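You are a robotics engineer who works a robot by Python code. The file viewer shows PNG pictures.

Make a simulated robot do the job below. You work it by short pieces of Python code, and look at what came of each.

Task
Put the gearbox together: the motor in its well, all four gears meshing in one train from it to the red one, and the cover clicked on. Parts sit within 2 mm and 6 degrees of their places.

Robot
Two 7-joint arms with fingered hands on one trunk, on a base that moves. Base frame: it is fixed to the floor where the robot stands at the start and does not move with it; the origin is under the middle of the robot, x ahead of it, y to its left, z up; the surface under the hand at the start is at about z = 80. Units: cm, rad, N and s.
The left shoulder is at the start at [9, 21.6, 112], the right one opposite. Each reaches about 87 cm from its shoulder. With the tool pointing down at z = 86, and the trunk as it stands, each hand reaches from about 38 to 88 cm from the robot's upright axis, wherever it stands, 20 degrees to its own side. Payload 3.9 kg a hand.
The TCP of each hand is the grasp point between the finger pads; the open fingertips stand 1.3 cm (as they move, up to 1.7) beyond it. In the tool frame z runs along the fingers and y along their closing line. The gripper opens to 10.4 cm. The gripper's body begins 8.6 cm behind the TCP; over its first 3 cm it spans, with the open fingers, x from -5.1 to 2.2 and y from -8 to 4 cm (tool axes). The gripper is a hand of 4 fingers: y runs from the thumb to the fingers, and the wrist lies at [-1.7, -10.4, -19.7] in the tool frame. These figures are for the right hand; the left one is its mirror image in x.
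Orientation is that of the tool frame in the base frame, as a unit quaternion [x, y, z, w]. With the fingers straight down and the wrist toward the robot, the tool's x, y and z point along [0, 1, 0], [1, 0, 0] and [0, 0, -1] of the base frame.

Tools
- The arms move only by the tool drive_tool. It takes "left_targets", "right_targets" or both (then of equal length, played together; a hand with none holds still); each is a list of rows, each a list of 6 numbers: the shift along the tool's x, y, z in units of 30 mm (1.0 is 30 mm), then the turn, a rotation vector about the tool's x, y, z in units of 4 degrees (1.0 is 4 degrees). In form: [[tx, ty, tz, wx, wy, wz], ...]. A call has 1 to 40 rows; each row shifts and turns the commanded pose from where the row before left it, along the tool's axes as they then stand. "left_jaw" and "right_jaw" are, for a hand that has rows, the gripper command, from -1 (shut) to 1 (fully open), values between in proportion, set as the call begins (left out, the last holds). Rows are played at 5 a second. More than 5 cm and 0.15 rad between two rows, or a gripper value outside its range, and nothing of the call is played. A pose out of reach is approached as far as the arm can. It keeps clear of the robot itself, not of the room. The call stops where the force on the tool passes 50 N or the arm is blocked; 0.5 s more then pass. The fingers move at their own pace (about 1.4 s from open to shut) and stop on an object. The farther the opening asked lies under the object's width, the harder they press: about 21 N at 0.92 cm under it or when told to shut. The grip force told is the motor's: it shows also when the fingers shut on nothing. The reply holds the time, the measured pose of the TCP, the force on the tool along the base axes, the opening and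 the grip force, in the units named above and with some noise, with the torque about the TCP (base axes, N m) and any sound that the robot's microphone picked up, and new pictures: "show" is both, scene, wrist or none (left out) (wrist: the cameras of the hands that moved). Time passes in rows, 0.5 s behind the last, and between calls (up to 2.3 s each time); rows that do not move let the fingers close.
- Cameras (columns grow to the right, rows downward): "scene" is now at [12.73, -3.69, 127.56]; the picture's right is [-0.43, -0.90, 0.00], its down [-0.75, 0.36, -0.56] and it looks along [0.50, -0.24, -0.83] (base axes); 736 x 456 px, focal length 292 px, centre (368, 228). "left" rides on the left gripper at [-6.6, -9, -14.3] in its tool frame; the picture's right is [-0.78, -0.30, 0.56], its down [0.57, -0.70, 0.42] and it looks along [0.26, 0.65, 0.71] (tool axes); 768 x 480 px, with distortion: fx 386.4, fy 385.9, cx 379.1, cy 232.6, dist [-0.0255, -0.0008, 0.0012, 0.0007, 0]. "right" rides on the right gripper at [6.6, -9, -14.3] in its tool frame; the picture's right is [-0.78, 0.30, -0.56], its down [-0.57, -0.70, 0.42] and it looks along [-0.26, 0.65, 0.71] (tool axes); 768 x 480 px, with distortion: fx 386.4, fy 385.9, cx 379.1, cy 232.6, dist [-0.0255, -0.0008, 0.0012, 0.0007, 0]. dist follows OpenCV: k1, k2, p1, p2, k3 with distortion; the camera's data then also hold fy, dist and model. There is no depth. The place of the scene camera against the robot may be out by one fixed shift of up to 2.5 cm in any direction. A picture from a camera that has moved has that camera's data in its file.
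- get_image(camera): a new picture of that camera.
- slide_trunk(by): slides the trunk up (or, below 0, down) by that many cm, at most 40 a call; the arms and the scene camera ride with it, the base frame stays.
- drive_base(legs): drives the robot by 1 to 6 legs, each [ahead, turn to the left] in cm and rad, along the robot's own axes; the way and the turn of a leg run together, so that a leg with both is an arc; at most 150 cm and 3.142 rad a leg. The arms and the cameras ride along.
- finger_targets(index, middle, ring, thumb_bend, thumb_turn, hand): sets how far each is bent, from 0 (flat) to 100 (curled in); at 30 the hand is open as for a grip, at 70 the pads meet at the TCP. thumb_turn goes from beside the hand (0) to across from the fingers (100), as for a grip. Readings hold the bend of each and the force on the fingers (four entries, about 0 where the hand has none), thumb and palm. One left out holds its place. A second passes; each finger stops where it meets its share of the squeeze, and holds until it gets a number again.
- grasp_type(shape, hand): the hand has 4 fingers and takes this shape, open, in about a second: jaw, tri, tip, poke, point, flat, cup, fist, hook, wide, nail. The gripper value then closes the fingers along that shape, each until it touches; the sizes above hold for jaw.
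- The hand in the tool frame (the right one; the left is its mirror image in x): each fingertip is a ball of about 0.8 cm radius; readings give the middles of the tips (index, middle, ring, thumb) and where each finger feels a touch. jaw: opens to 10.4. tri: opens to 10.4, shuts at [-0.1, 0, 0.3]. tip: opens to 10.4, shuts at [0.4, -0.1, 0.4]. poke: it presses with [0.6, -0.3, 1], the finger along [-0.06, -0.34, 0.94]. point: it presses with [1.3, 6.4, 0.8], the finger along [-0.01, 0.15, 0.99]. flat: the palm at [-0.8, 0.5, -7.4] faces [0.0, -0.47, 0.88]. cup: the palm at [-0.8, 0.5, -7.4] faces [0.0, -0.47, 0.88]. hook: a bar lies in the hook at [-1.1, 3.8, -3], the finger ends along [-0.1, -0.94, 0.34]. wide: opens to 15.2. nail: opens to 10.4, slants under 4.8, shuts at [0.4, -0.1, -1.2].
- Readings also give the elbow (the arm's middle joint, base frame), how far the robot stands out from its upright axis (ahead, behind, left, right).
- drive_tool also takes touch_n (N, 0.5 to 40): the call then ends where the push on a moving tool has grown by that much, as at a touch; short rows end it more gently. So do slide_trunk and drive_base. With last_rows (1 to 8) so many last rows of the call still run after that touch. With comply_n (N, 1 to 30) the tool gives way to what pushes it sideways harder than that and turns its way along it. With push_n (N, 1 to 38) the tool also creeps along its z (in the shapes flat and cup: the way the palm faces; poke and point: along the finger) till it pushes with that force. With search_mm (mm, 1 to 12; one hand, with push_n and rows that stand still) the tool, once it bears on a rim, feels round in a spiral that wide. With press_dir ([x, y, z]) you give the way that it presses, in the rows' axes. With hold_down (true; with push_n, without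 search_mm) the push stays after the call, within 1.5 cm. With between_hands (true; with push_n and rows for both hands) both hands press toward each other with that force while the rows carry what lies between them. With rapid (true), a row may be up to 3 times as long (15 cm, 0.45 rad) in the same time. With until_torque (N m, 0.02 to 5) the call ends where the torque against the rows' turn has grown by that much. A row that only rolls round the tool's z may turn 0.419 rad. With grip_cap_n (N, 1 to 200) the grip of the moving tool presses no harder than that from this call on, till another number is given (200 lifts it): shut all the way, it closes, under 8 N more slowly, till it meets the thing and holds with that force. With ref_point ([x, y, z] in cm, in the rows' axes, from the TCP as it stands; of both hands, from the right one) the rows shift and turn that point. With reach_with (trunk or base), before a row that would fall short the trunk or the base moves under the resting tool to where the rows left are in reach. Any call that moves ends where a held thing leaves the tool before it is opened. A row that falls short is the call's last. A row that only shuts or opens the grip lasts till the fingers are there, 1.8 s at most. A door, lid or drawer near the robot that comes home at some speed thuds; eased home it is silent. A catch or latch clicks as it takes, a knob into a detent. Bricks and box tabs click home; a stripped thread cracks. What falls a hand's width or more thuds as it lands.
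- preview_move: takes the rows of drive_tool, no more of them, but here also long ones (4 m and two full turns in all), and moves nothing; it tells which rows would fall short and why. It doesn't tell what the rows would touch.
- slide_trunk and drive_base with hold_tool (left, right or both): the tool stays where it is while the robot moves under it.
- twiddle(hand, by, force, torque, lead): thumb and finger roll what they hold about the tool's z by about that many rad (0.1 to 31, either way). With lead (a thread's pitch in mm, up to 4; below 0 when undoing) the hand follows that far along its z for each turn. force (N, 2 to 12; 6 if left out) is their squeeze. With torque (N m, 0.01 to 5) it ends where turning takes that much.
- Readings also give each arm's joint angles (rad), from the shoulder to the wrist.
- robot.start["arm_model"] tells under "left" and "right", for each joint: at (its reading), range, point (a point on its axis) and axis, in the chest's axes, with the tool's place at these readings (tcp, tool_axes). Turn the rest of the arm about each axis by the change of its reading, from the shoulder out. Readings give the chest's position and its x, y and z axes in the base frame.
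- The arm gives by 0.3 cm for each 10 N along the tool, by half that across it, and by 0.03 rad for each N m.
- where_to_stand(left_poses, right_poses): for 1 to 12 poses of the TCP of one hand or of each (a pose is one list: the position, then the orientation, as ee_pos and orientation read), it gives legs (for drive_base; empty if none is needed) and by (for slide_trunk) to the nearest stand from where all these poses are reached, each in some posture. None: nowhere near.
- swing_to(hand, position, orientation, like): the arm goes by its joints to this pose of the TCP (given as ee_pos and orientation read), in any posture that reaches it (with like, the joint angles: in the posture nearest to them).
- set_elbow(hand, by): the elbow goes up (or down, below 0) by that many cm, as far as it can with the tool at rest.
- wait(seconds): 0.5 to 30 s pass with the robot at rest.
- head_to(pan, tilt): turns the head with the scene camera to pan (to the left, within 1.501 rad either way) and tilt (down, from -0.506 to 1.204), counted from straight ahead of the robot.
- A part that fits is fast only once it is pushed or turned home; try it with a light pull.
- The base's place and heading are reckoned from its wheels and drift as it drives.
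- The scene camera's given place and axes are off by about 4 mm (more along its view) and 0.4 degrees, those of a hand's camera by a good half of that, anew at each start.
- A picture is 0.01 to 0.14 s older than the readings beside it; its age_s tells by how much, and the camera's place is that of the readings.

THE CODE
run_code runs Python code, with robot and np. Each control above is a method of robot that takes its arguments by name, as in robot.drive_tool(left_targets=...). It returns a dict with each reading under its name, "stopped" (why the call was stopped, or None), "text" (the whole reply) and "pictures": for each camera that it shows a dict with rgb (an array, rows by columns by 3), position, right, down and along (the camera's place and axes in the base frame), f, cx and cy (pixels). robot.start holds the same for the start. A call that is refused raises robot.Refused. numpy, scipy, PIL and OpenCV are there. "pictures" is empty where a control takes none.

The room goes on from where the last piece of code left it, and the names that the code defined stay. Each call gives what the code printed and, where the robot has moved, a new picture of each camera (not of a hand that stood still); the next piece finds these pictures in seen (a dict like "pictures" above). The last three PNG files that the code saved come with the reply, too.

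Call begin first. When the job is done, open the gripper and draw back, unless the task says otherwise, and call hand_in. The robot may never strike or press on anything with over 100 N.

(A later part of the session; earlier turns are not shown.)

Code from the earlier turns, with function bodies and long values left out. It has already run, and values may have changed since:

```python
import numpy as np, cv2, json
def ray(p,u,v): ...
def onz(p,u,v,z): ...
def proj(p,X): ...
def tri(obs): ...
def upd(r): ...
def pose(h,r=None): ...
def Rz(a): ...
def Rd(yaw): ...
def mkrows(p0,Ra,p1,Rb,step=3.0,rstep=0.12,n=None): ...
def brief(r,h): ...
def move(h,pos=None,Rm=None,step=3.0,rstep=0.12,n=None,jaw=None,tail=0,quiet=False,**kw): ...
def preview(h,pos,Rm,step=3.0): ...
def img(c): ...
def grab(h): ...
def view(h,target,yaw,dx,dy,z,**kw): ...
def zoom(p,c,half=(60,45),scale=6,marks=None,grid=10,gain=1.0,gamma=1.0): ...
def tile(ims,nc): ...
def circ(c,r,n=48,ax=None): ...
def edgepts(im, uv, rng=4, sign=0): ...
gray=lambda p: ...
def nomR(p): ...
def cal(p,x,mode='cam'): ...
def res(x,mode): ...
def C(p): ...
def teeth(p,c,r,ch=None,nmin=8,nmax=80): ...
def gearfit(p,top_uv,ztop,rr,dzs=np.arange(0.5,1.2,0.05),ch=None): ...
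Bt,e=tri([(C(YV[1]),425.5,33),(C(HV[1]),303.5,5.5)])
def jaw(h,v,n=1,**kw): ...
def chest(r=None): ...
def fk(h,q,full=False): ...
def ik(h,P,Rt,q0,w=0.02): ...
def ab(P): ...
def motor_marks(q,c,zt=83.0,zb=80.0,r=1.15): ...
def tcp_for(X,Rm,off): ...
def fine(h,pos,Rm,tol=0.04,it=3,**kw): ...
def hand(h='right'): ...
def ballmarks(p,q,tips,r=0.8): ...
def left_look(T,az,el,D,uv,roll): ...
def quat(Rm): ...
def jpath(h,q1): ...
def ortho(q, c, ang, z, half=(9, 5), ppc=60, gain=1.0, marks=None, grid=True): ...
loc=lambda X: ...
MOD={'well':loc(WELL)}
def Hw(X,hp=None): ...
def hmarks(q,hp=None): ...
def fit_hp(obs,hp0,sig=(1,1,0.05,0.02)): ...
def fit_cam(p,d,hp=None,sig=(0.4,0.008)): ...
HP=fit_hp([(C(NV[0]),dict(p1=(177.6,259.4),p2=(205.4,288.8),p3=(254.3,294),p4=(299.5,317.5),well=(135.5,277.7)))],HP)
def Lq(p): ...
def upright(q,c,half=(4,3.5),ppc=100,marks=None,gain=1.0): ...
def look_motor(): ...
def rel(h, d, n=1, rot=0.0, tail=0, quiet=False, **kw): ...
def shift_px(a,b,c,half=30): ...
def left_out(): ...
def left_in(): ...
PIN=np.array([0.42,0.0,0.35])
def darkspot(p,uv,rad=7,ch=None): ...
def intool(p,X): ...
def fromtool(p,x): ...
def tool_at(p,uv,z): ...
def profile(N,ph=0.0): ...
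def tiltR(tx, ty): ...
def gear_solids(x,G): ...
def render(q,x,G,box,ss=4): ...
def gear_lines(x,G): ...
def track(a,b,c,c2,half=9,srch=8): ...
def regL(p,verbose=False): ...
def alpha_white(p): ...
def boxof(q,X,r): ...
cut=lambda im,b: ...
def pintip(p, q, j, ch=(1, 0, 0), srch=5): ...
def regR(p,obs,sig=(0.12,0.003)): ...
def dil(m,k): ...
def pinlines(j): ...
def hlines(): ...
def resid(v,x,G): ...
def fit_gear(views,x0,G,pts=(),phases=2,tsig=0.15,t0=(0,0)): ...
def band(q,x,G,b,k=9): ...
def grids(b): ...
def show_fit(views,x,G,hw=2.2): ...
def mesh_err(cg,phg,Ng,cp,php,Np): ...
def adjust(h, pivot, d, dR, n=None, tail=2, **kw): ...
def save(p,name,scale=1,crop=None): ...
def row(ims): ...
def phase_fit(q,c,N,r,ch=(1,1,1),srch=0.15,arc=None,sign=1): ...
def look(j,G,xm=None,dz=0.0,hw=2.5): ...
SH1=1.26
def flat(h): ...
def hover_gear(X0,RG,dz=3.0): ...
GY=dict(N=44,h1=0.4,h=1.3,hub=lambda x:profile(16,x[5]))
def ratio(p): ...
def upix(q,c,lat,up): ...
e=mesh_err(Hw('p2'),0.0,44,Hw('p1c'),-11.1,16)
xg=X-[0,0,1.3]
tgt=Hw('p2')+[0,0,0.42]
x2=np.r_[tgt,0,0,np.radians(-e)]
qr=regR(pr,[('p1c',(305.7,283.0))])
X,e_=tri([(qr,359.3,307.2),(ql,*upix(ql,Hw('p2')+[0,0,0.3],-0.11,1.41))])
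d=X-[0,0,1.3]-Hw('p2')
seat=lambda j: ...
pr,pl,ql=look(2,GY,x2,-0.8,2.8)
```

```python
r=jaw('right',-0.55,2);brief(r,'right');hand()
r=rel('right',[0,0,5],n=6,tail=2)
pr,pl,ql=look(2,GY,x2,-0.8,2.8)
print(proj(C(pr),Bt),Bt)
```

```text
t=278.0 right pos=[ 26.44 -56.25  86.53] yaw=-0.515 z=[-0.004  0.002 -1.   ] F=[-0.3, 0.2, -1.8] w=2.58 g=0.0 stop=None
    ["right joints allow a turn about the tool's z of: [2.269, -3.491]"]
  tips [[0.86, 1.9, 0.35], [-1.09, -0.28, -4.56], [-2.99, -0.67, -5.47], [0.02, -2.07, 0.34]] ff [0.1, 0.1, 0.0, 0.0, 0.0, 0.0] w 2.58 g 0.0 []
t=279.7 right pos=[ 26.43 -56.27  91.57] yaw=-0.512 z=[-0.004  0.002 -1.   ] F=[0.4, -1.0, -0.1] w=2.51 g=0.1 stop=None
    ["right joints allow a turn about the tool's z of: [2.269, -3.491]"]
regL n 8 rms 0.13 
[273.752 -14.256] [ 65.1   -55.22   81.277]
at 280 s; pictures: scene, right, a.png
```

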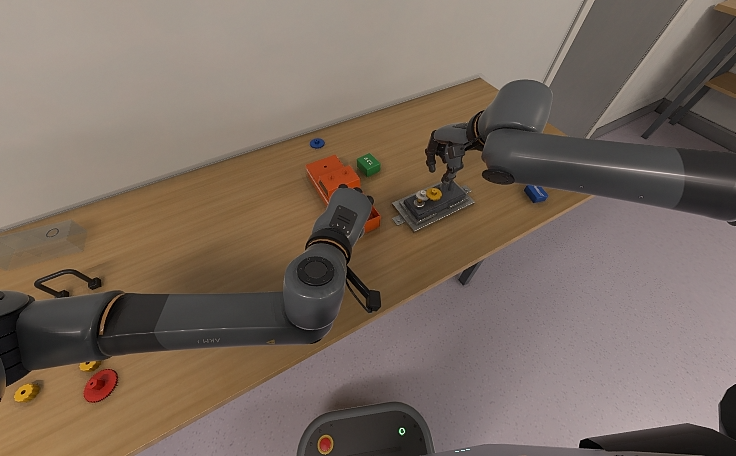

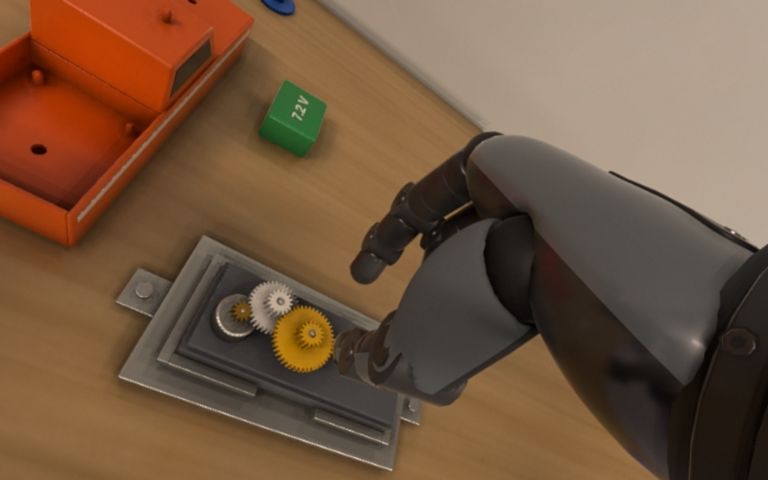

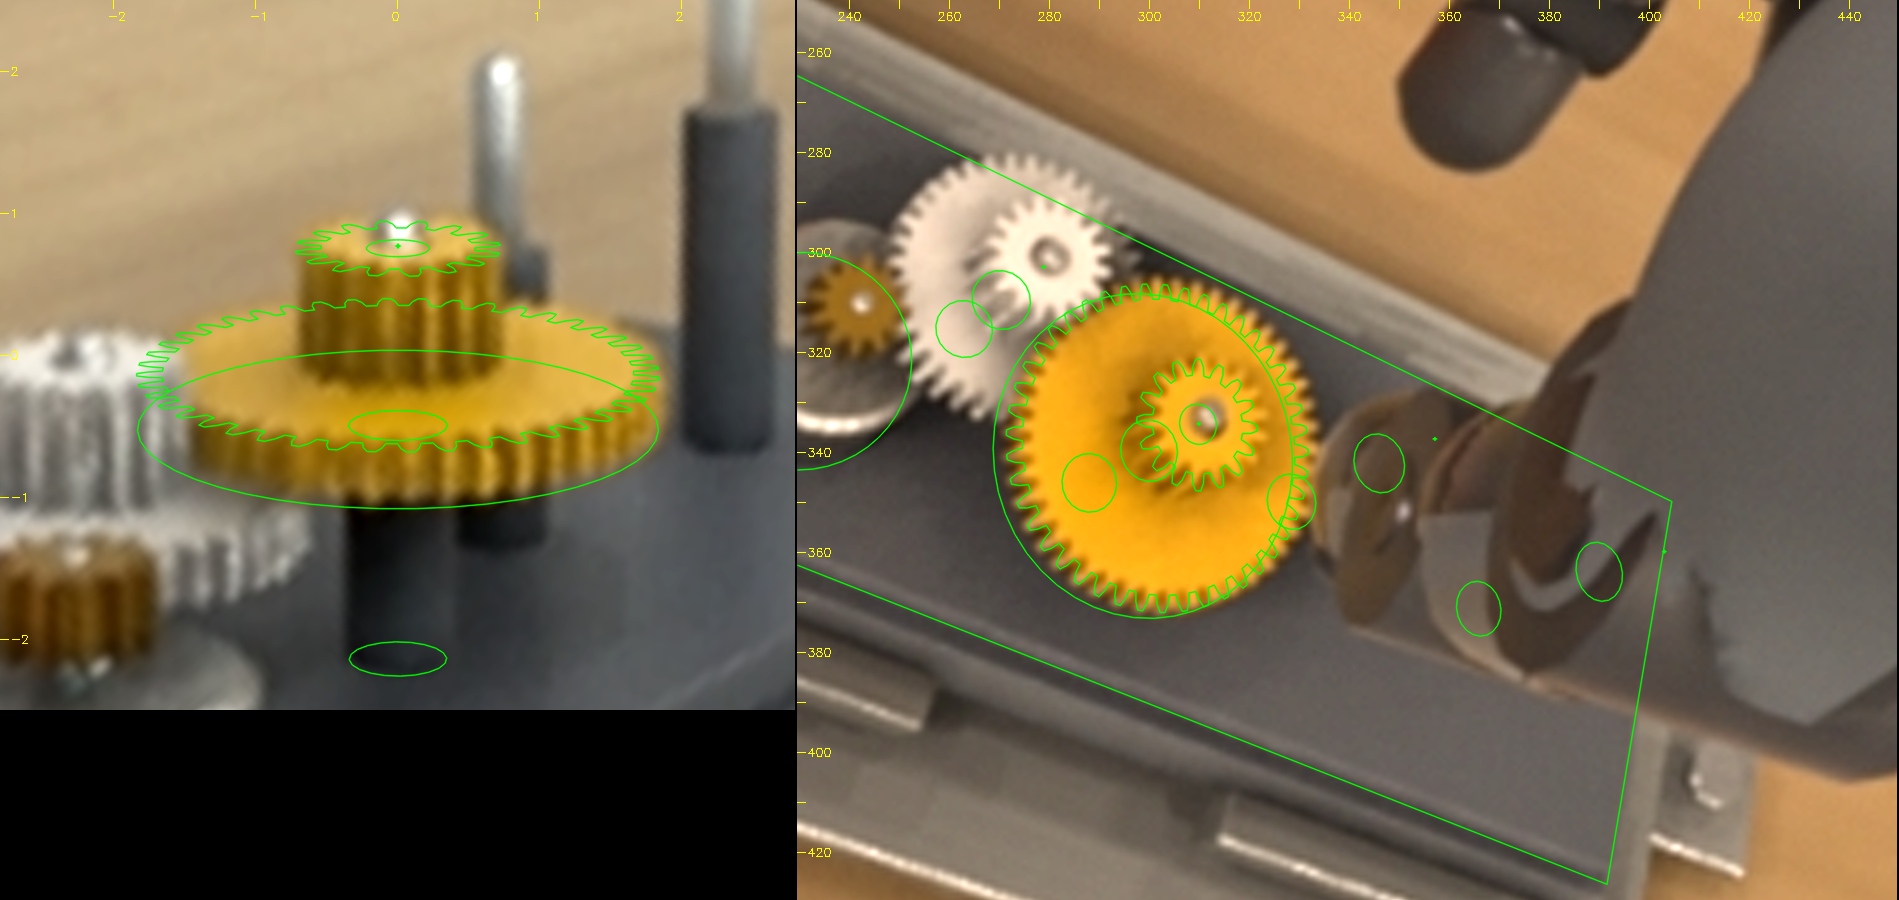

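```python
r=move('right',pose('right')[0]+[3,0,9],Rd(-0.6))
left_out()
r=upd(robot.drive_base(legs=[[0,0.33],[6,0]]))
print(r['stopped'],r['robot x, y, heading'],r['stands out']);brief(r,'right')
B1=np.array([64.6,-55.7,81.35])
for yaw in(-0.3,-0.7,-1.1):
    q,e=ik('right',B1+[0,0,0.3],Rd(yaw),np.array(r['right_joint angles']));print(yaw,q.round(2),round(e,2),fk('right',q,True)[2][3])
```

```text
t=281.0 right pos=[ 29.31 -56.29 100.48] yaw=-0.603 z=[-0.001  0.002 -1.   ] F=[-0.6, -0.5, 0.1] w=2.51 g=0.2 stop=None
    ["right joints allow a turn about the tool's z of: [2.269, -3.491]"]
t=284.6 left pos=[ 61.1  -20.01 100.01] yaw=-1.436 z=[ 0.496 -0.438 -0.75 ] F=[-0.2, -0.1, -0.6] w=0.0 g=0.2 stop=None
    ["left joints allow a turn about the tool's z of: [0.0, -2.269]"]
[0.475, 1.798, -0.918, 2.073, -0.923, -0.29, 2.178] [43.42, 28.32, 122.73]
None [5.53, -2.87, -0.455] [64.6, 23.8, 57.7, 53.7]
t=287.2 right pos=[ 50.49 -46.94 100.61] yaw=-0.287 z=[-0.001  0.002 -1.   ] F=[-1.2, 0.9, 0.3] w=2.51 g=0.1 stop=None
-0.3 [ 1.07  0.72 -1.23  1.05  1.04 -0.71  0.57] 0.0 [ 20.394 -48.04  109.299]
-0.7 [ 1.08  0.67 -1.28  1.06  0.77 -0.89  1.14] 0.0 [ 21.38  -47.073 108.889]
-1.1 [ 1.15  0.55 -1.34  0.93  0.74 -1.11  1.52] 0.0 [ 24.231 -44.383 109.063]
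at 287 s; pictures: scene, right, left
```

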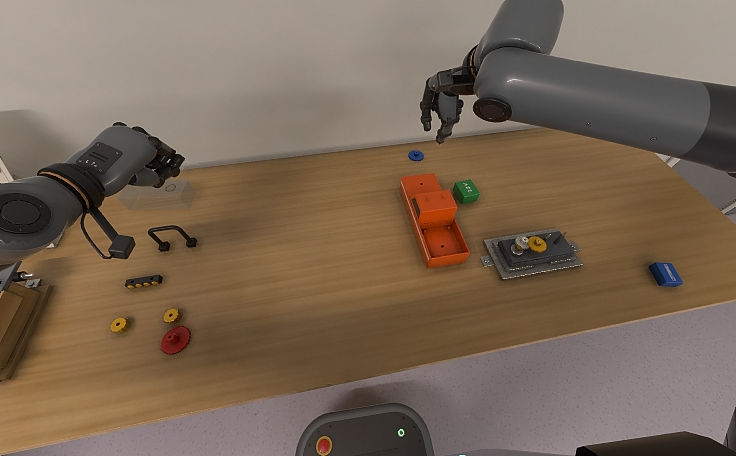

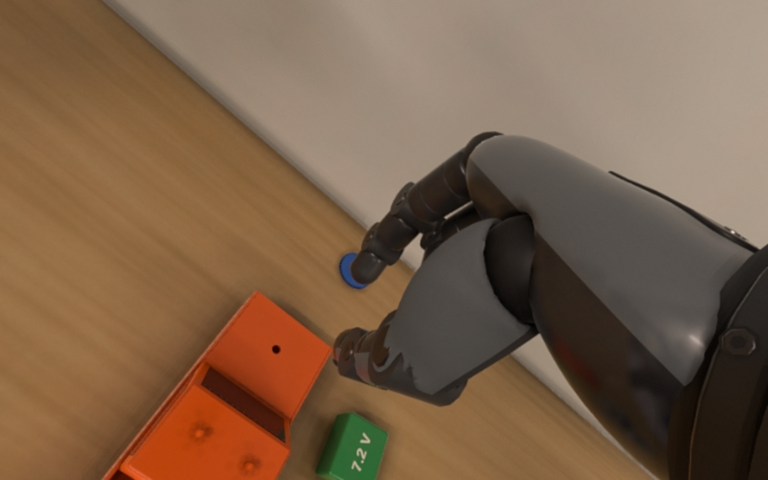

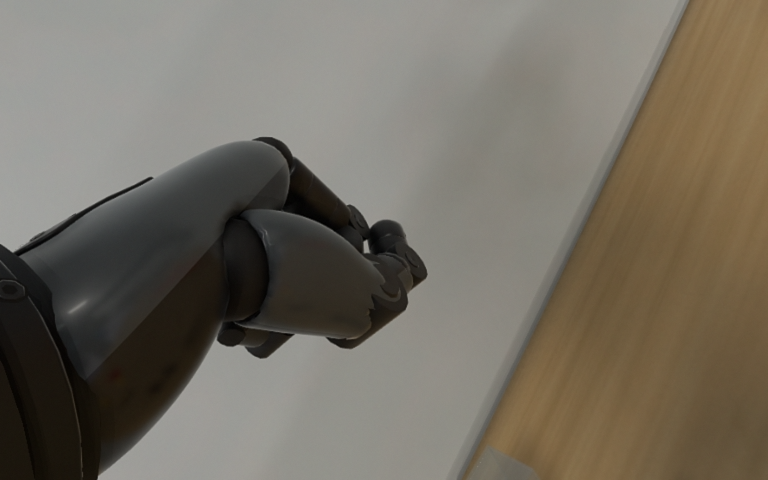

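```python
pa=grab('right')
print([ab(onz(C(pa),u,v,80.05)) for u,v in[(102,0),(240,123),(365,230),(625,453)]])
print('gear',onz(C(pa),354,271,80.4))
pb=view('right',B1,-0.6,4,4,94)
save(zoom(pb,(300,280),(200,170),3,[proj(C(pb),B1)]),'a.png')
```

```text
[array([86.571, 13.26 , 80.05 ]), array([86.613, -5.786, 80.05 ]), array([ 87.196, -24.915,  80.05 ]), array([ 88.752, -78.396,  80.05 ])]
gear [ 63.8   -56.563  80.4  ]
t=289.1 right pos=[ 59.31 -56.59  93.93] yaw=-0.601 z=[ 0.    -0.004 -1.   ] F=[-0.1, -0.2, -0.3] w=2.51 g=0.0 stop=None
    ["right joints allow a turn about the tool's z of: [1.571, -1.396]"]
at 289 s; pictures: scene, right, a.png
```

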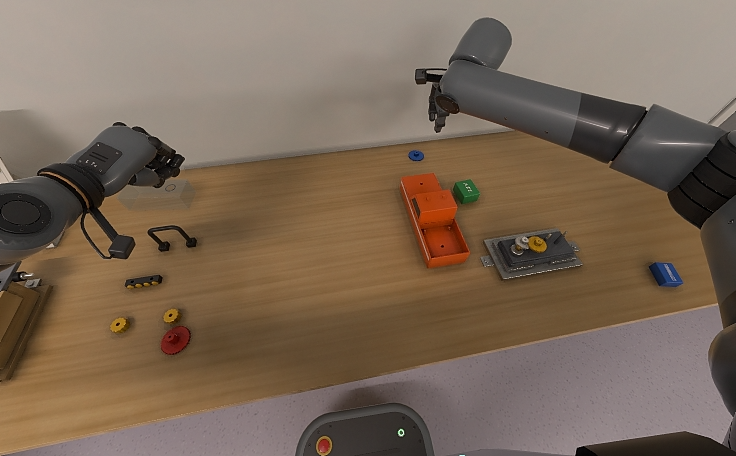

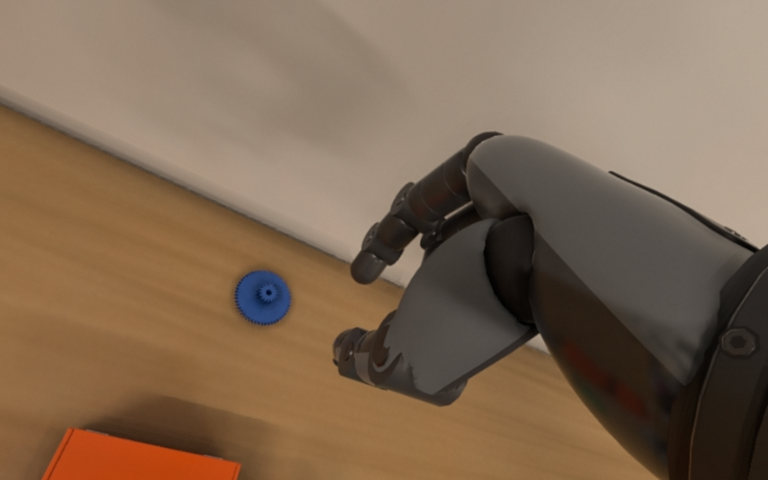

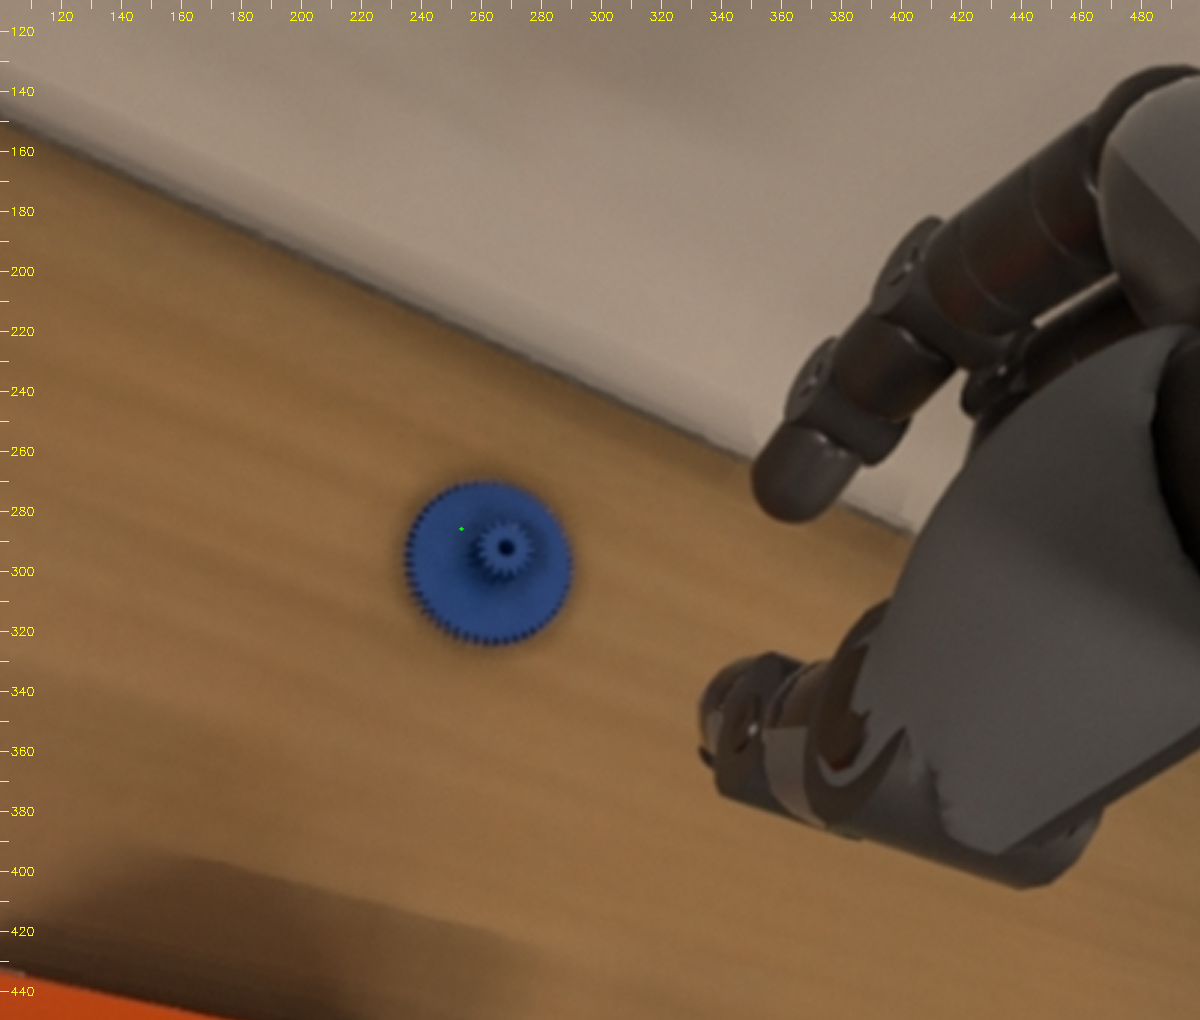

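```python
b=darkspot(pb,(268.3,292.3),5);B1=onz(C(pb),*b,81.35);print(B1,ab(B1))
print(phase_fit(C(pb),B1-[0,0,0.9],52,2.08,(0,0.5,1),srch=0.1),phase_fit(C(pb),B1,16,0.64,(0,0.5,1),srch=0.05))
r=jaw('right',-0.38,1)
RG=Rd(-0.5)
Pg=tcp_for([B1[0],B1[1],81.0],RG,PIN)
r=move('right',Pg+[0,0,12],RG,step=1.5,touch_n=3)
r=move('right',Pg+[0,0,3],RG,step=1.5,touch_n=3,tail=2);hand()
p=grab('right')
b=darkspot(p,proj(C(p),B1),7);b=darkspot(p,b,6);X=onz(C(p),*b,81.35);print(b,X,intool(p,X))
save(zoom(p,(340,320),(70,70),6,[proj(C(p),B1),(b,(255,0,0))],gain=1.5),'a.png')
```

```text
[ 64.111 -56.793  81.35 ] [ 81.436 -26.531  81.35 ]
(np.float64(4.5127902894863645), np.float64(0.5295063986977561), array([ 64.136, -56.793,  80.45 ])) (np.float64(7.723352464937373), np.float64(-6.990797698628091), array([ 64.111, -56.793,  81.35 ]))
t=292.0 right pos=[ 63.86 -57.24  93.28] yaw=-0.503 z=[-0.     0.004 -1.   ] F=[-0.2, 0.2, 0.0] w=3.37 g=0.1 stop=None
    ["right joints allow a turn about the tool's z of: [1.222, -0.873]"]
t=296.2 right pos=[ 63.84 -57.34  84.36] yaw=-0.494 z=[ 0.001  0.003 -1.   ] F=[0.6, 0.3, 0.6] w=3.37 g=0.0 stop=None
    ["right joints allow a turn about the tool's z of: [1.047, -0.698]"]
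  tips [[0.93, 2.23, 0.41], [-1.09, -0.28, -4.56], [-2.99, -0.67, -5.47], [-0.07, -2.49, 0.31]] ff [0.1, 0.0, 0.0, 0.0, 0.0, 0.0] w 3.37 g 0.0 []
[329.502 318.919] [ 64.031 -56.781  81.35 ] [ 0.574 -0.095  3.012]
at 296 s; pictures: scene, right, a.png
```

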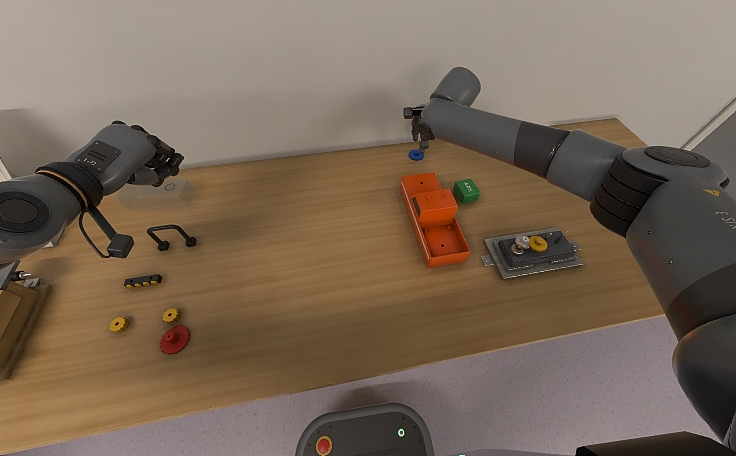

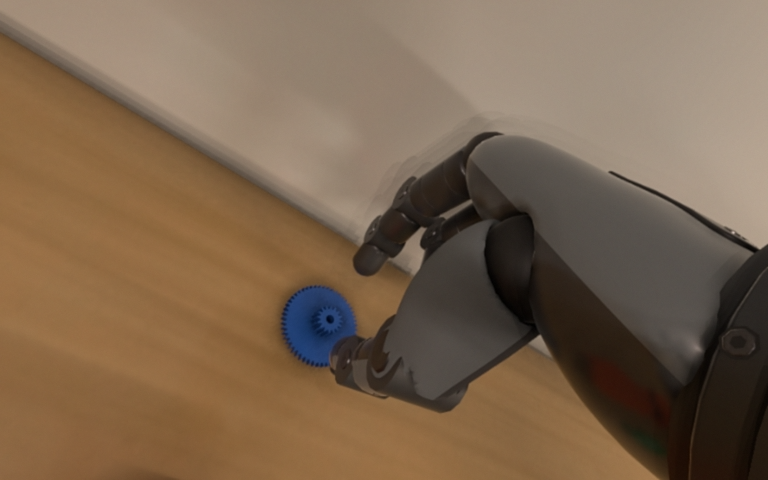

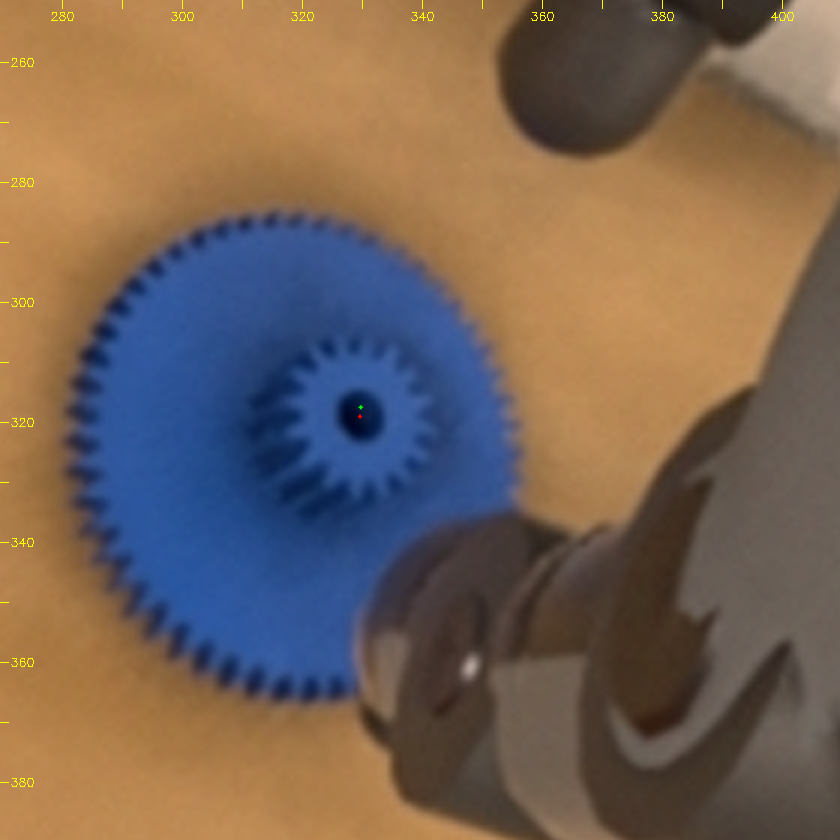

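```python
e=intool(p,X)-np.array([0.42,-0.1,0])
r=rel('right',RG[:,0]*e[0]+RG[:,1]*e[1]+[0,0,-1.9],n=4,touch_n=3)
r=rel('right',[0,0,-1.5],n=14,touch_n=2.0,tail=1);hand()
p=grab('right')
b=darkspot(p,(362,303),6);print(b,[tool_at(p,b,z) for z in(0.0,0.1,0.2)])
save(zoom(p,(355,305),(60,60),7,[(b,(255,0,0))],gain=1.4),'a.png')
```

```text
t=297.4 right pos=[ 64.   -57.02  82.42] yaw=-0.494 z=[-0.002  0.003 -1.   ] F=[-0.1, -0.5, 0.2] w=3.37 g=0.1 stop=None
    ["right joints allow a turn about the tool's z of: [1.047, -0.698]"]
t=300.6 right pos=[ 64.1  -57.02  81.33] yaw=-0.494 z=[ 0.001  0.003 -1.   ] F=[0.4, 0.5, 1.8] w=3.14 g=0.1 stop=stopped in row 13 (right hand): the force on the tool changed by as much as was asked; the commanded pose now lies on the row's line, as far along as the tool got
    ["right joints allow a turn about the tool's z of: [1.047, -0.524]", "stopped in row 13 (right hand): the force on the tool changed by as much as was asked; the commanded pose now lies on the row's line, as far along as the tool got"]
  tips [[0.9, 2.41, 0.39], [-1.09, -0.28, -4.56], [-2.99, -0.67, -5.47], [-0.07, -2.49, 0.31]] ff [0.7, 0.0, 0.0, 0.1, 1.2, 0.0] w 3.14 g 0.1 [('right_touch', [[0.79, 1.91, 0.85], None, None, [0.08, -2.17, 0.98]])]
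[365.533 303.962] [array([ 0.303, -0.065,  0.   ]), array([ 0.26 , -0.001,  0.1  ]), array([0.218, 0.062, 0.2  ])]
at 301 s; pictures: scene, right, a.png
```

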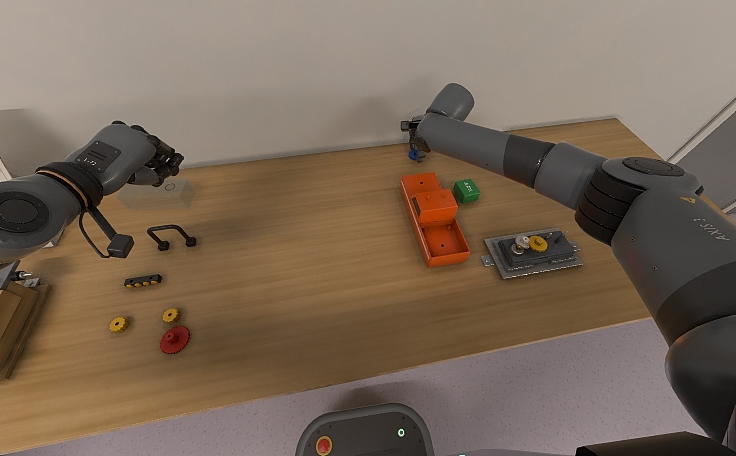

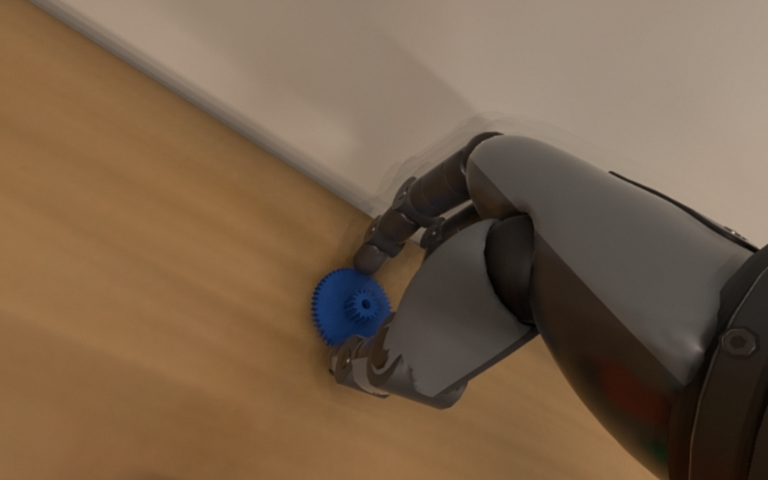

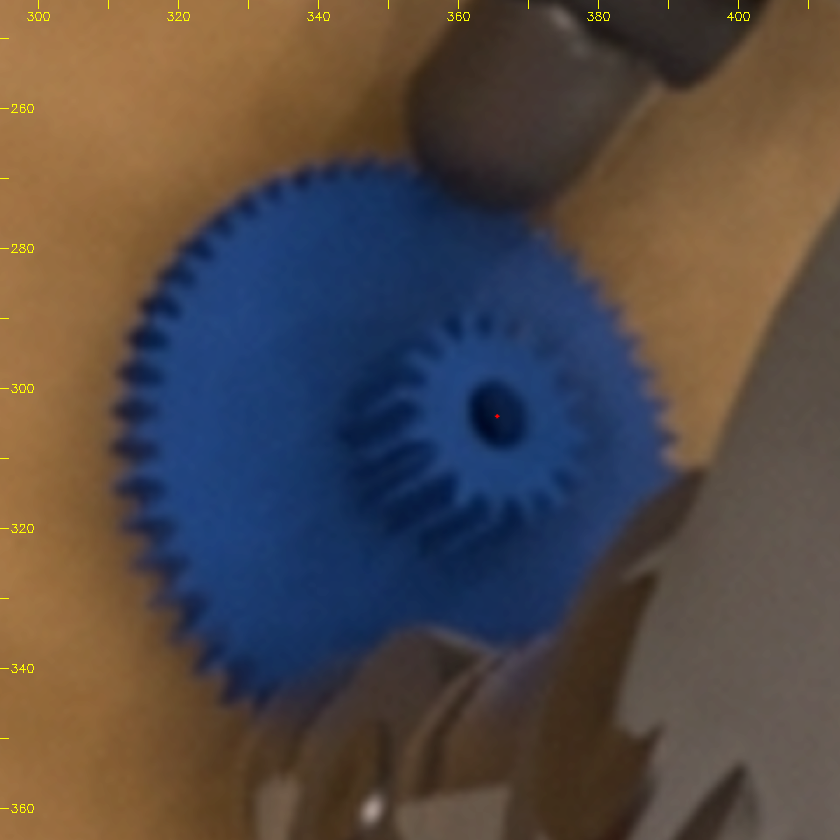

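```python
r=rel('right',RG[:,0]*-0.1+[0,0,0.22],tail=1)
r=jaw('right',-1,3,grip_cap_n=5);brief(r,'right');hand()
p1=grab('right')
r=rel('right',[0,0,2.4],n=4,tail=2);hand()
p2=grab('right')
save(tile([zoom(p_,(355,305),(60,60),7,gain=1.4) for p_ in(p1,p2)],2),'a.png')
```

```text
t=301.5 right pos=[ 63.85 -57.06  81.45] yaw=-0.494 z=[-0.002  0.003 -1.   ] F=[-0.8, 0.1, 0.2] w=3.36 g=0.0 stop=None
    ["right joints allow a turn about the tool's z of: [1.047, -0.698]"]
t=303.0 right pos=[ 63.96 -57.06  81.47] yaw=-0.494 z=[ 0.001  0.003 -1.   ] F=[0.2, -0.6, 1.0] w=2.06 g=5.2 stop=None
    ["right joints allow a turn about the tool's z of: [1.047, -0.698]"]
  tips [[0.76, 1.6, 0.35], [-1.07, -0.32, -5.04], [-3.09, -0.67, -5.85], [0.02, -2.03, 0.24]] ff [3.9, 0.0, 0.1, 0.1, 3.9, 0.0] w 2.06 g 5.2 [('right_touch', [[0.41, 1.7, 1.16], None, None, [0.14, -2.32, 1.31]])]
t=304.3 right pos=[ 63.88 -57.05  83.88] yaw=-0.494 z=[ 0.001  0.003 -1.   ] F=[0.5, 0.5, -0.2] w=2.06 g=4.8 stop=None
    ["right joints allow a turn about the tool's z of: [1.047, -0.698]"]
  tips [[0.76, 1.6, 0.35], [-1.22, -0.28, -5.56], [-3.0, -0.52, -6.31], [0.02, -2.03, 0.24]] ff [3.8, 0.1, 0.0, 0.0, 3.9, 0.0] w 2.06 g 4.8 [('right_touch', [[0.41, 1.75, 1.2], None, None, [0.18, -2.27, 1.29]])]
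at 304 s; pictures: scene, right, a.png
```

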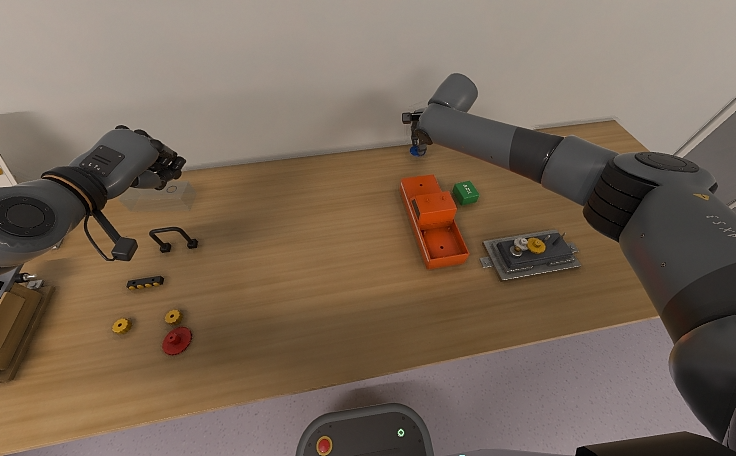

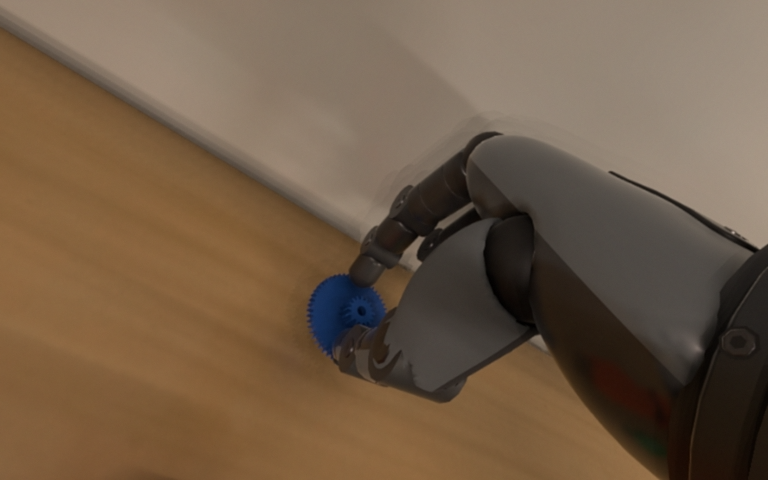

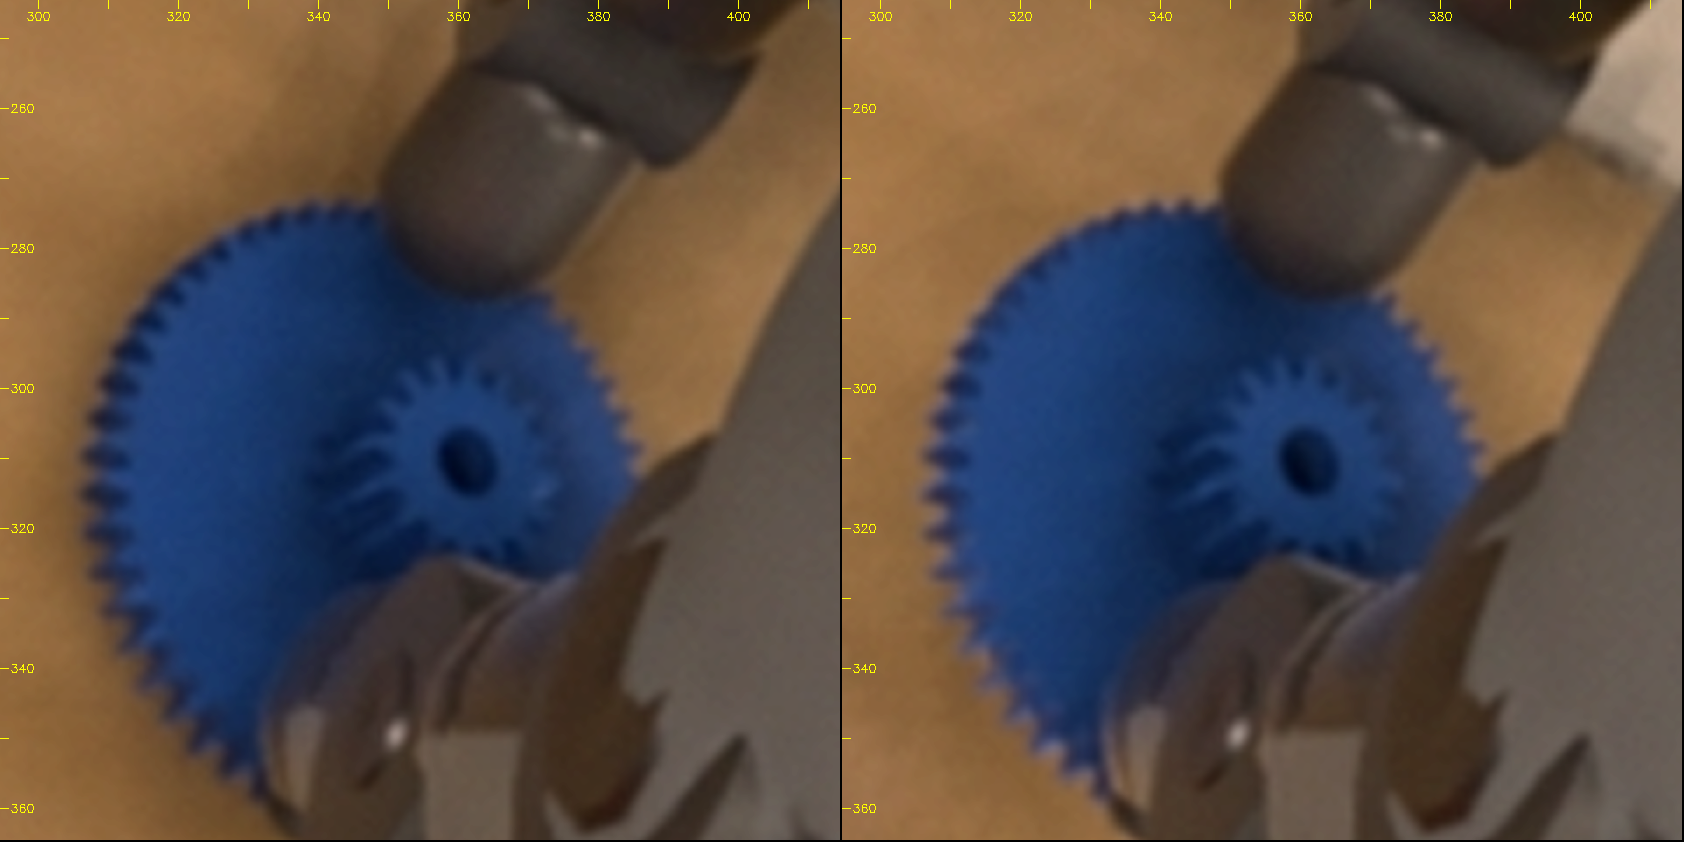

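```python
r=rel('right',[-1,0.4,13],n=9)
r=move('right',[48,-48,99],Rd(-0.25),step=2);hand()
r=upd(robot.drive_base(legs=[[-6,0],[0,-0.33]]))
print(r['stopped'],r['robot x, y, heading'],r['chest position']);brief(r,'right');hand()
pc=view('right',HP,-0.5,7,0,95,step=2)
save(zoom(pc,(200,300),(150,105),6,[proj(C(pc),l) for l in hlines()],gain=1.5),'a.png')
```

```text
t=306.6 right pos=[ 62.98 -56.8   96.76] yaw=-0.494 z=[ 0.001  0.003 -1.   ] F=[-0.8, -0.4, 0.6] w=2.06 g=5.4 stop=None
    ["right joints allow a turn about the tool's z of: [1.396, -1.047]"]
t=308.9 right pos=[ 47.93 -47.99  99.2 ] yaw=-0.249 z=[ 0.002 -0.003 -1.   ] F=[0.5, 0.8, 0.3] w=2.04 g=5.0 stop=None
    ["right joints allow a turn about the tool's z of: [2.269, -3.491]"]
  tips [[0.76, 1.6, 0.35], [-1.22, -0.28, -5.56], [-3.0, -0.52, -6.31], [0.02, -2.03, 0.24]] ff [3.7, 0.0, 0.0, 0.0, 3.7, 0.1] w 2.04 g 5.0 [('right_touch', [[0.37, 1.72, 1.22], None, None, [0.13, -2.36, 1.24]])]
None [-0.28, 0.29, -0.77] [-0.04, 0.01, 118.58]
t=311.3 right pos=[ 26.23 -56.59  99.01] yaw=-0.569 z=[-0.002 -0.001 -1.   ] F=[0.6, 0.5, 0.0] w=2.04 g=4.7 stop=None
  tips [[0.76, 1.6, 0.35], [-1.22, -0.28, -5.56], [-3.0, -0.52, -6.31], [0.02, -2.03, 0.24]] ff [3.6, 0.0, 0.1, 0.0, 3.8, 0.1] w 2.04 g 4.7 [('right_touch', [[0.46, 1.68, 1.25], None, None, [0.09, -2.24, 1.35]])]
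t=312.9 right pos=[ 22.79 -63.52  95.03] yaw=-0.510 z=[-0.     0.004 -1.   ] F=[-0.2, 0.1, -0.8] w=2.04 g=4.5 stop=None
    ["right joints allow a turn about the tool's z of: [2.618, -3.142]"]
at 313 s; pictures: scene, right, left, a.png
```

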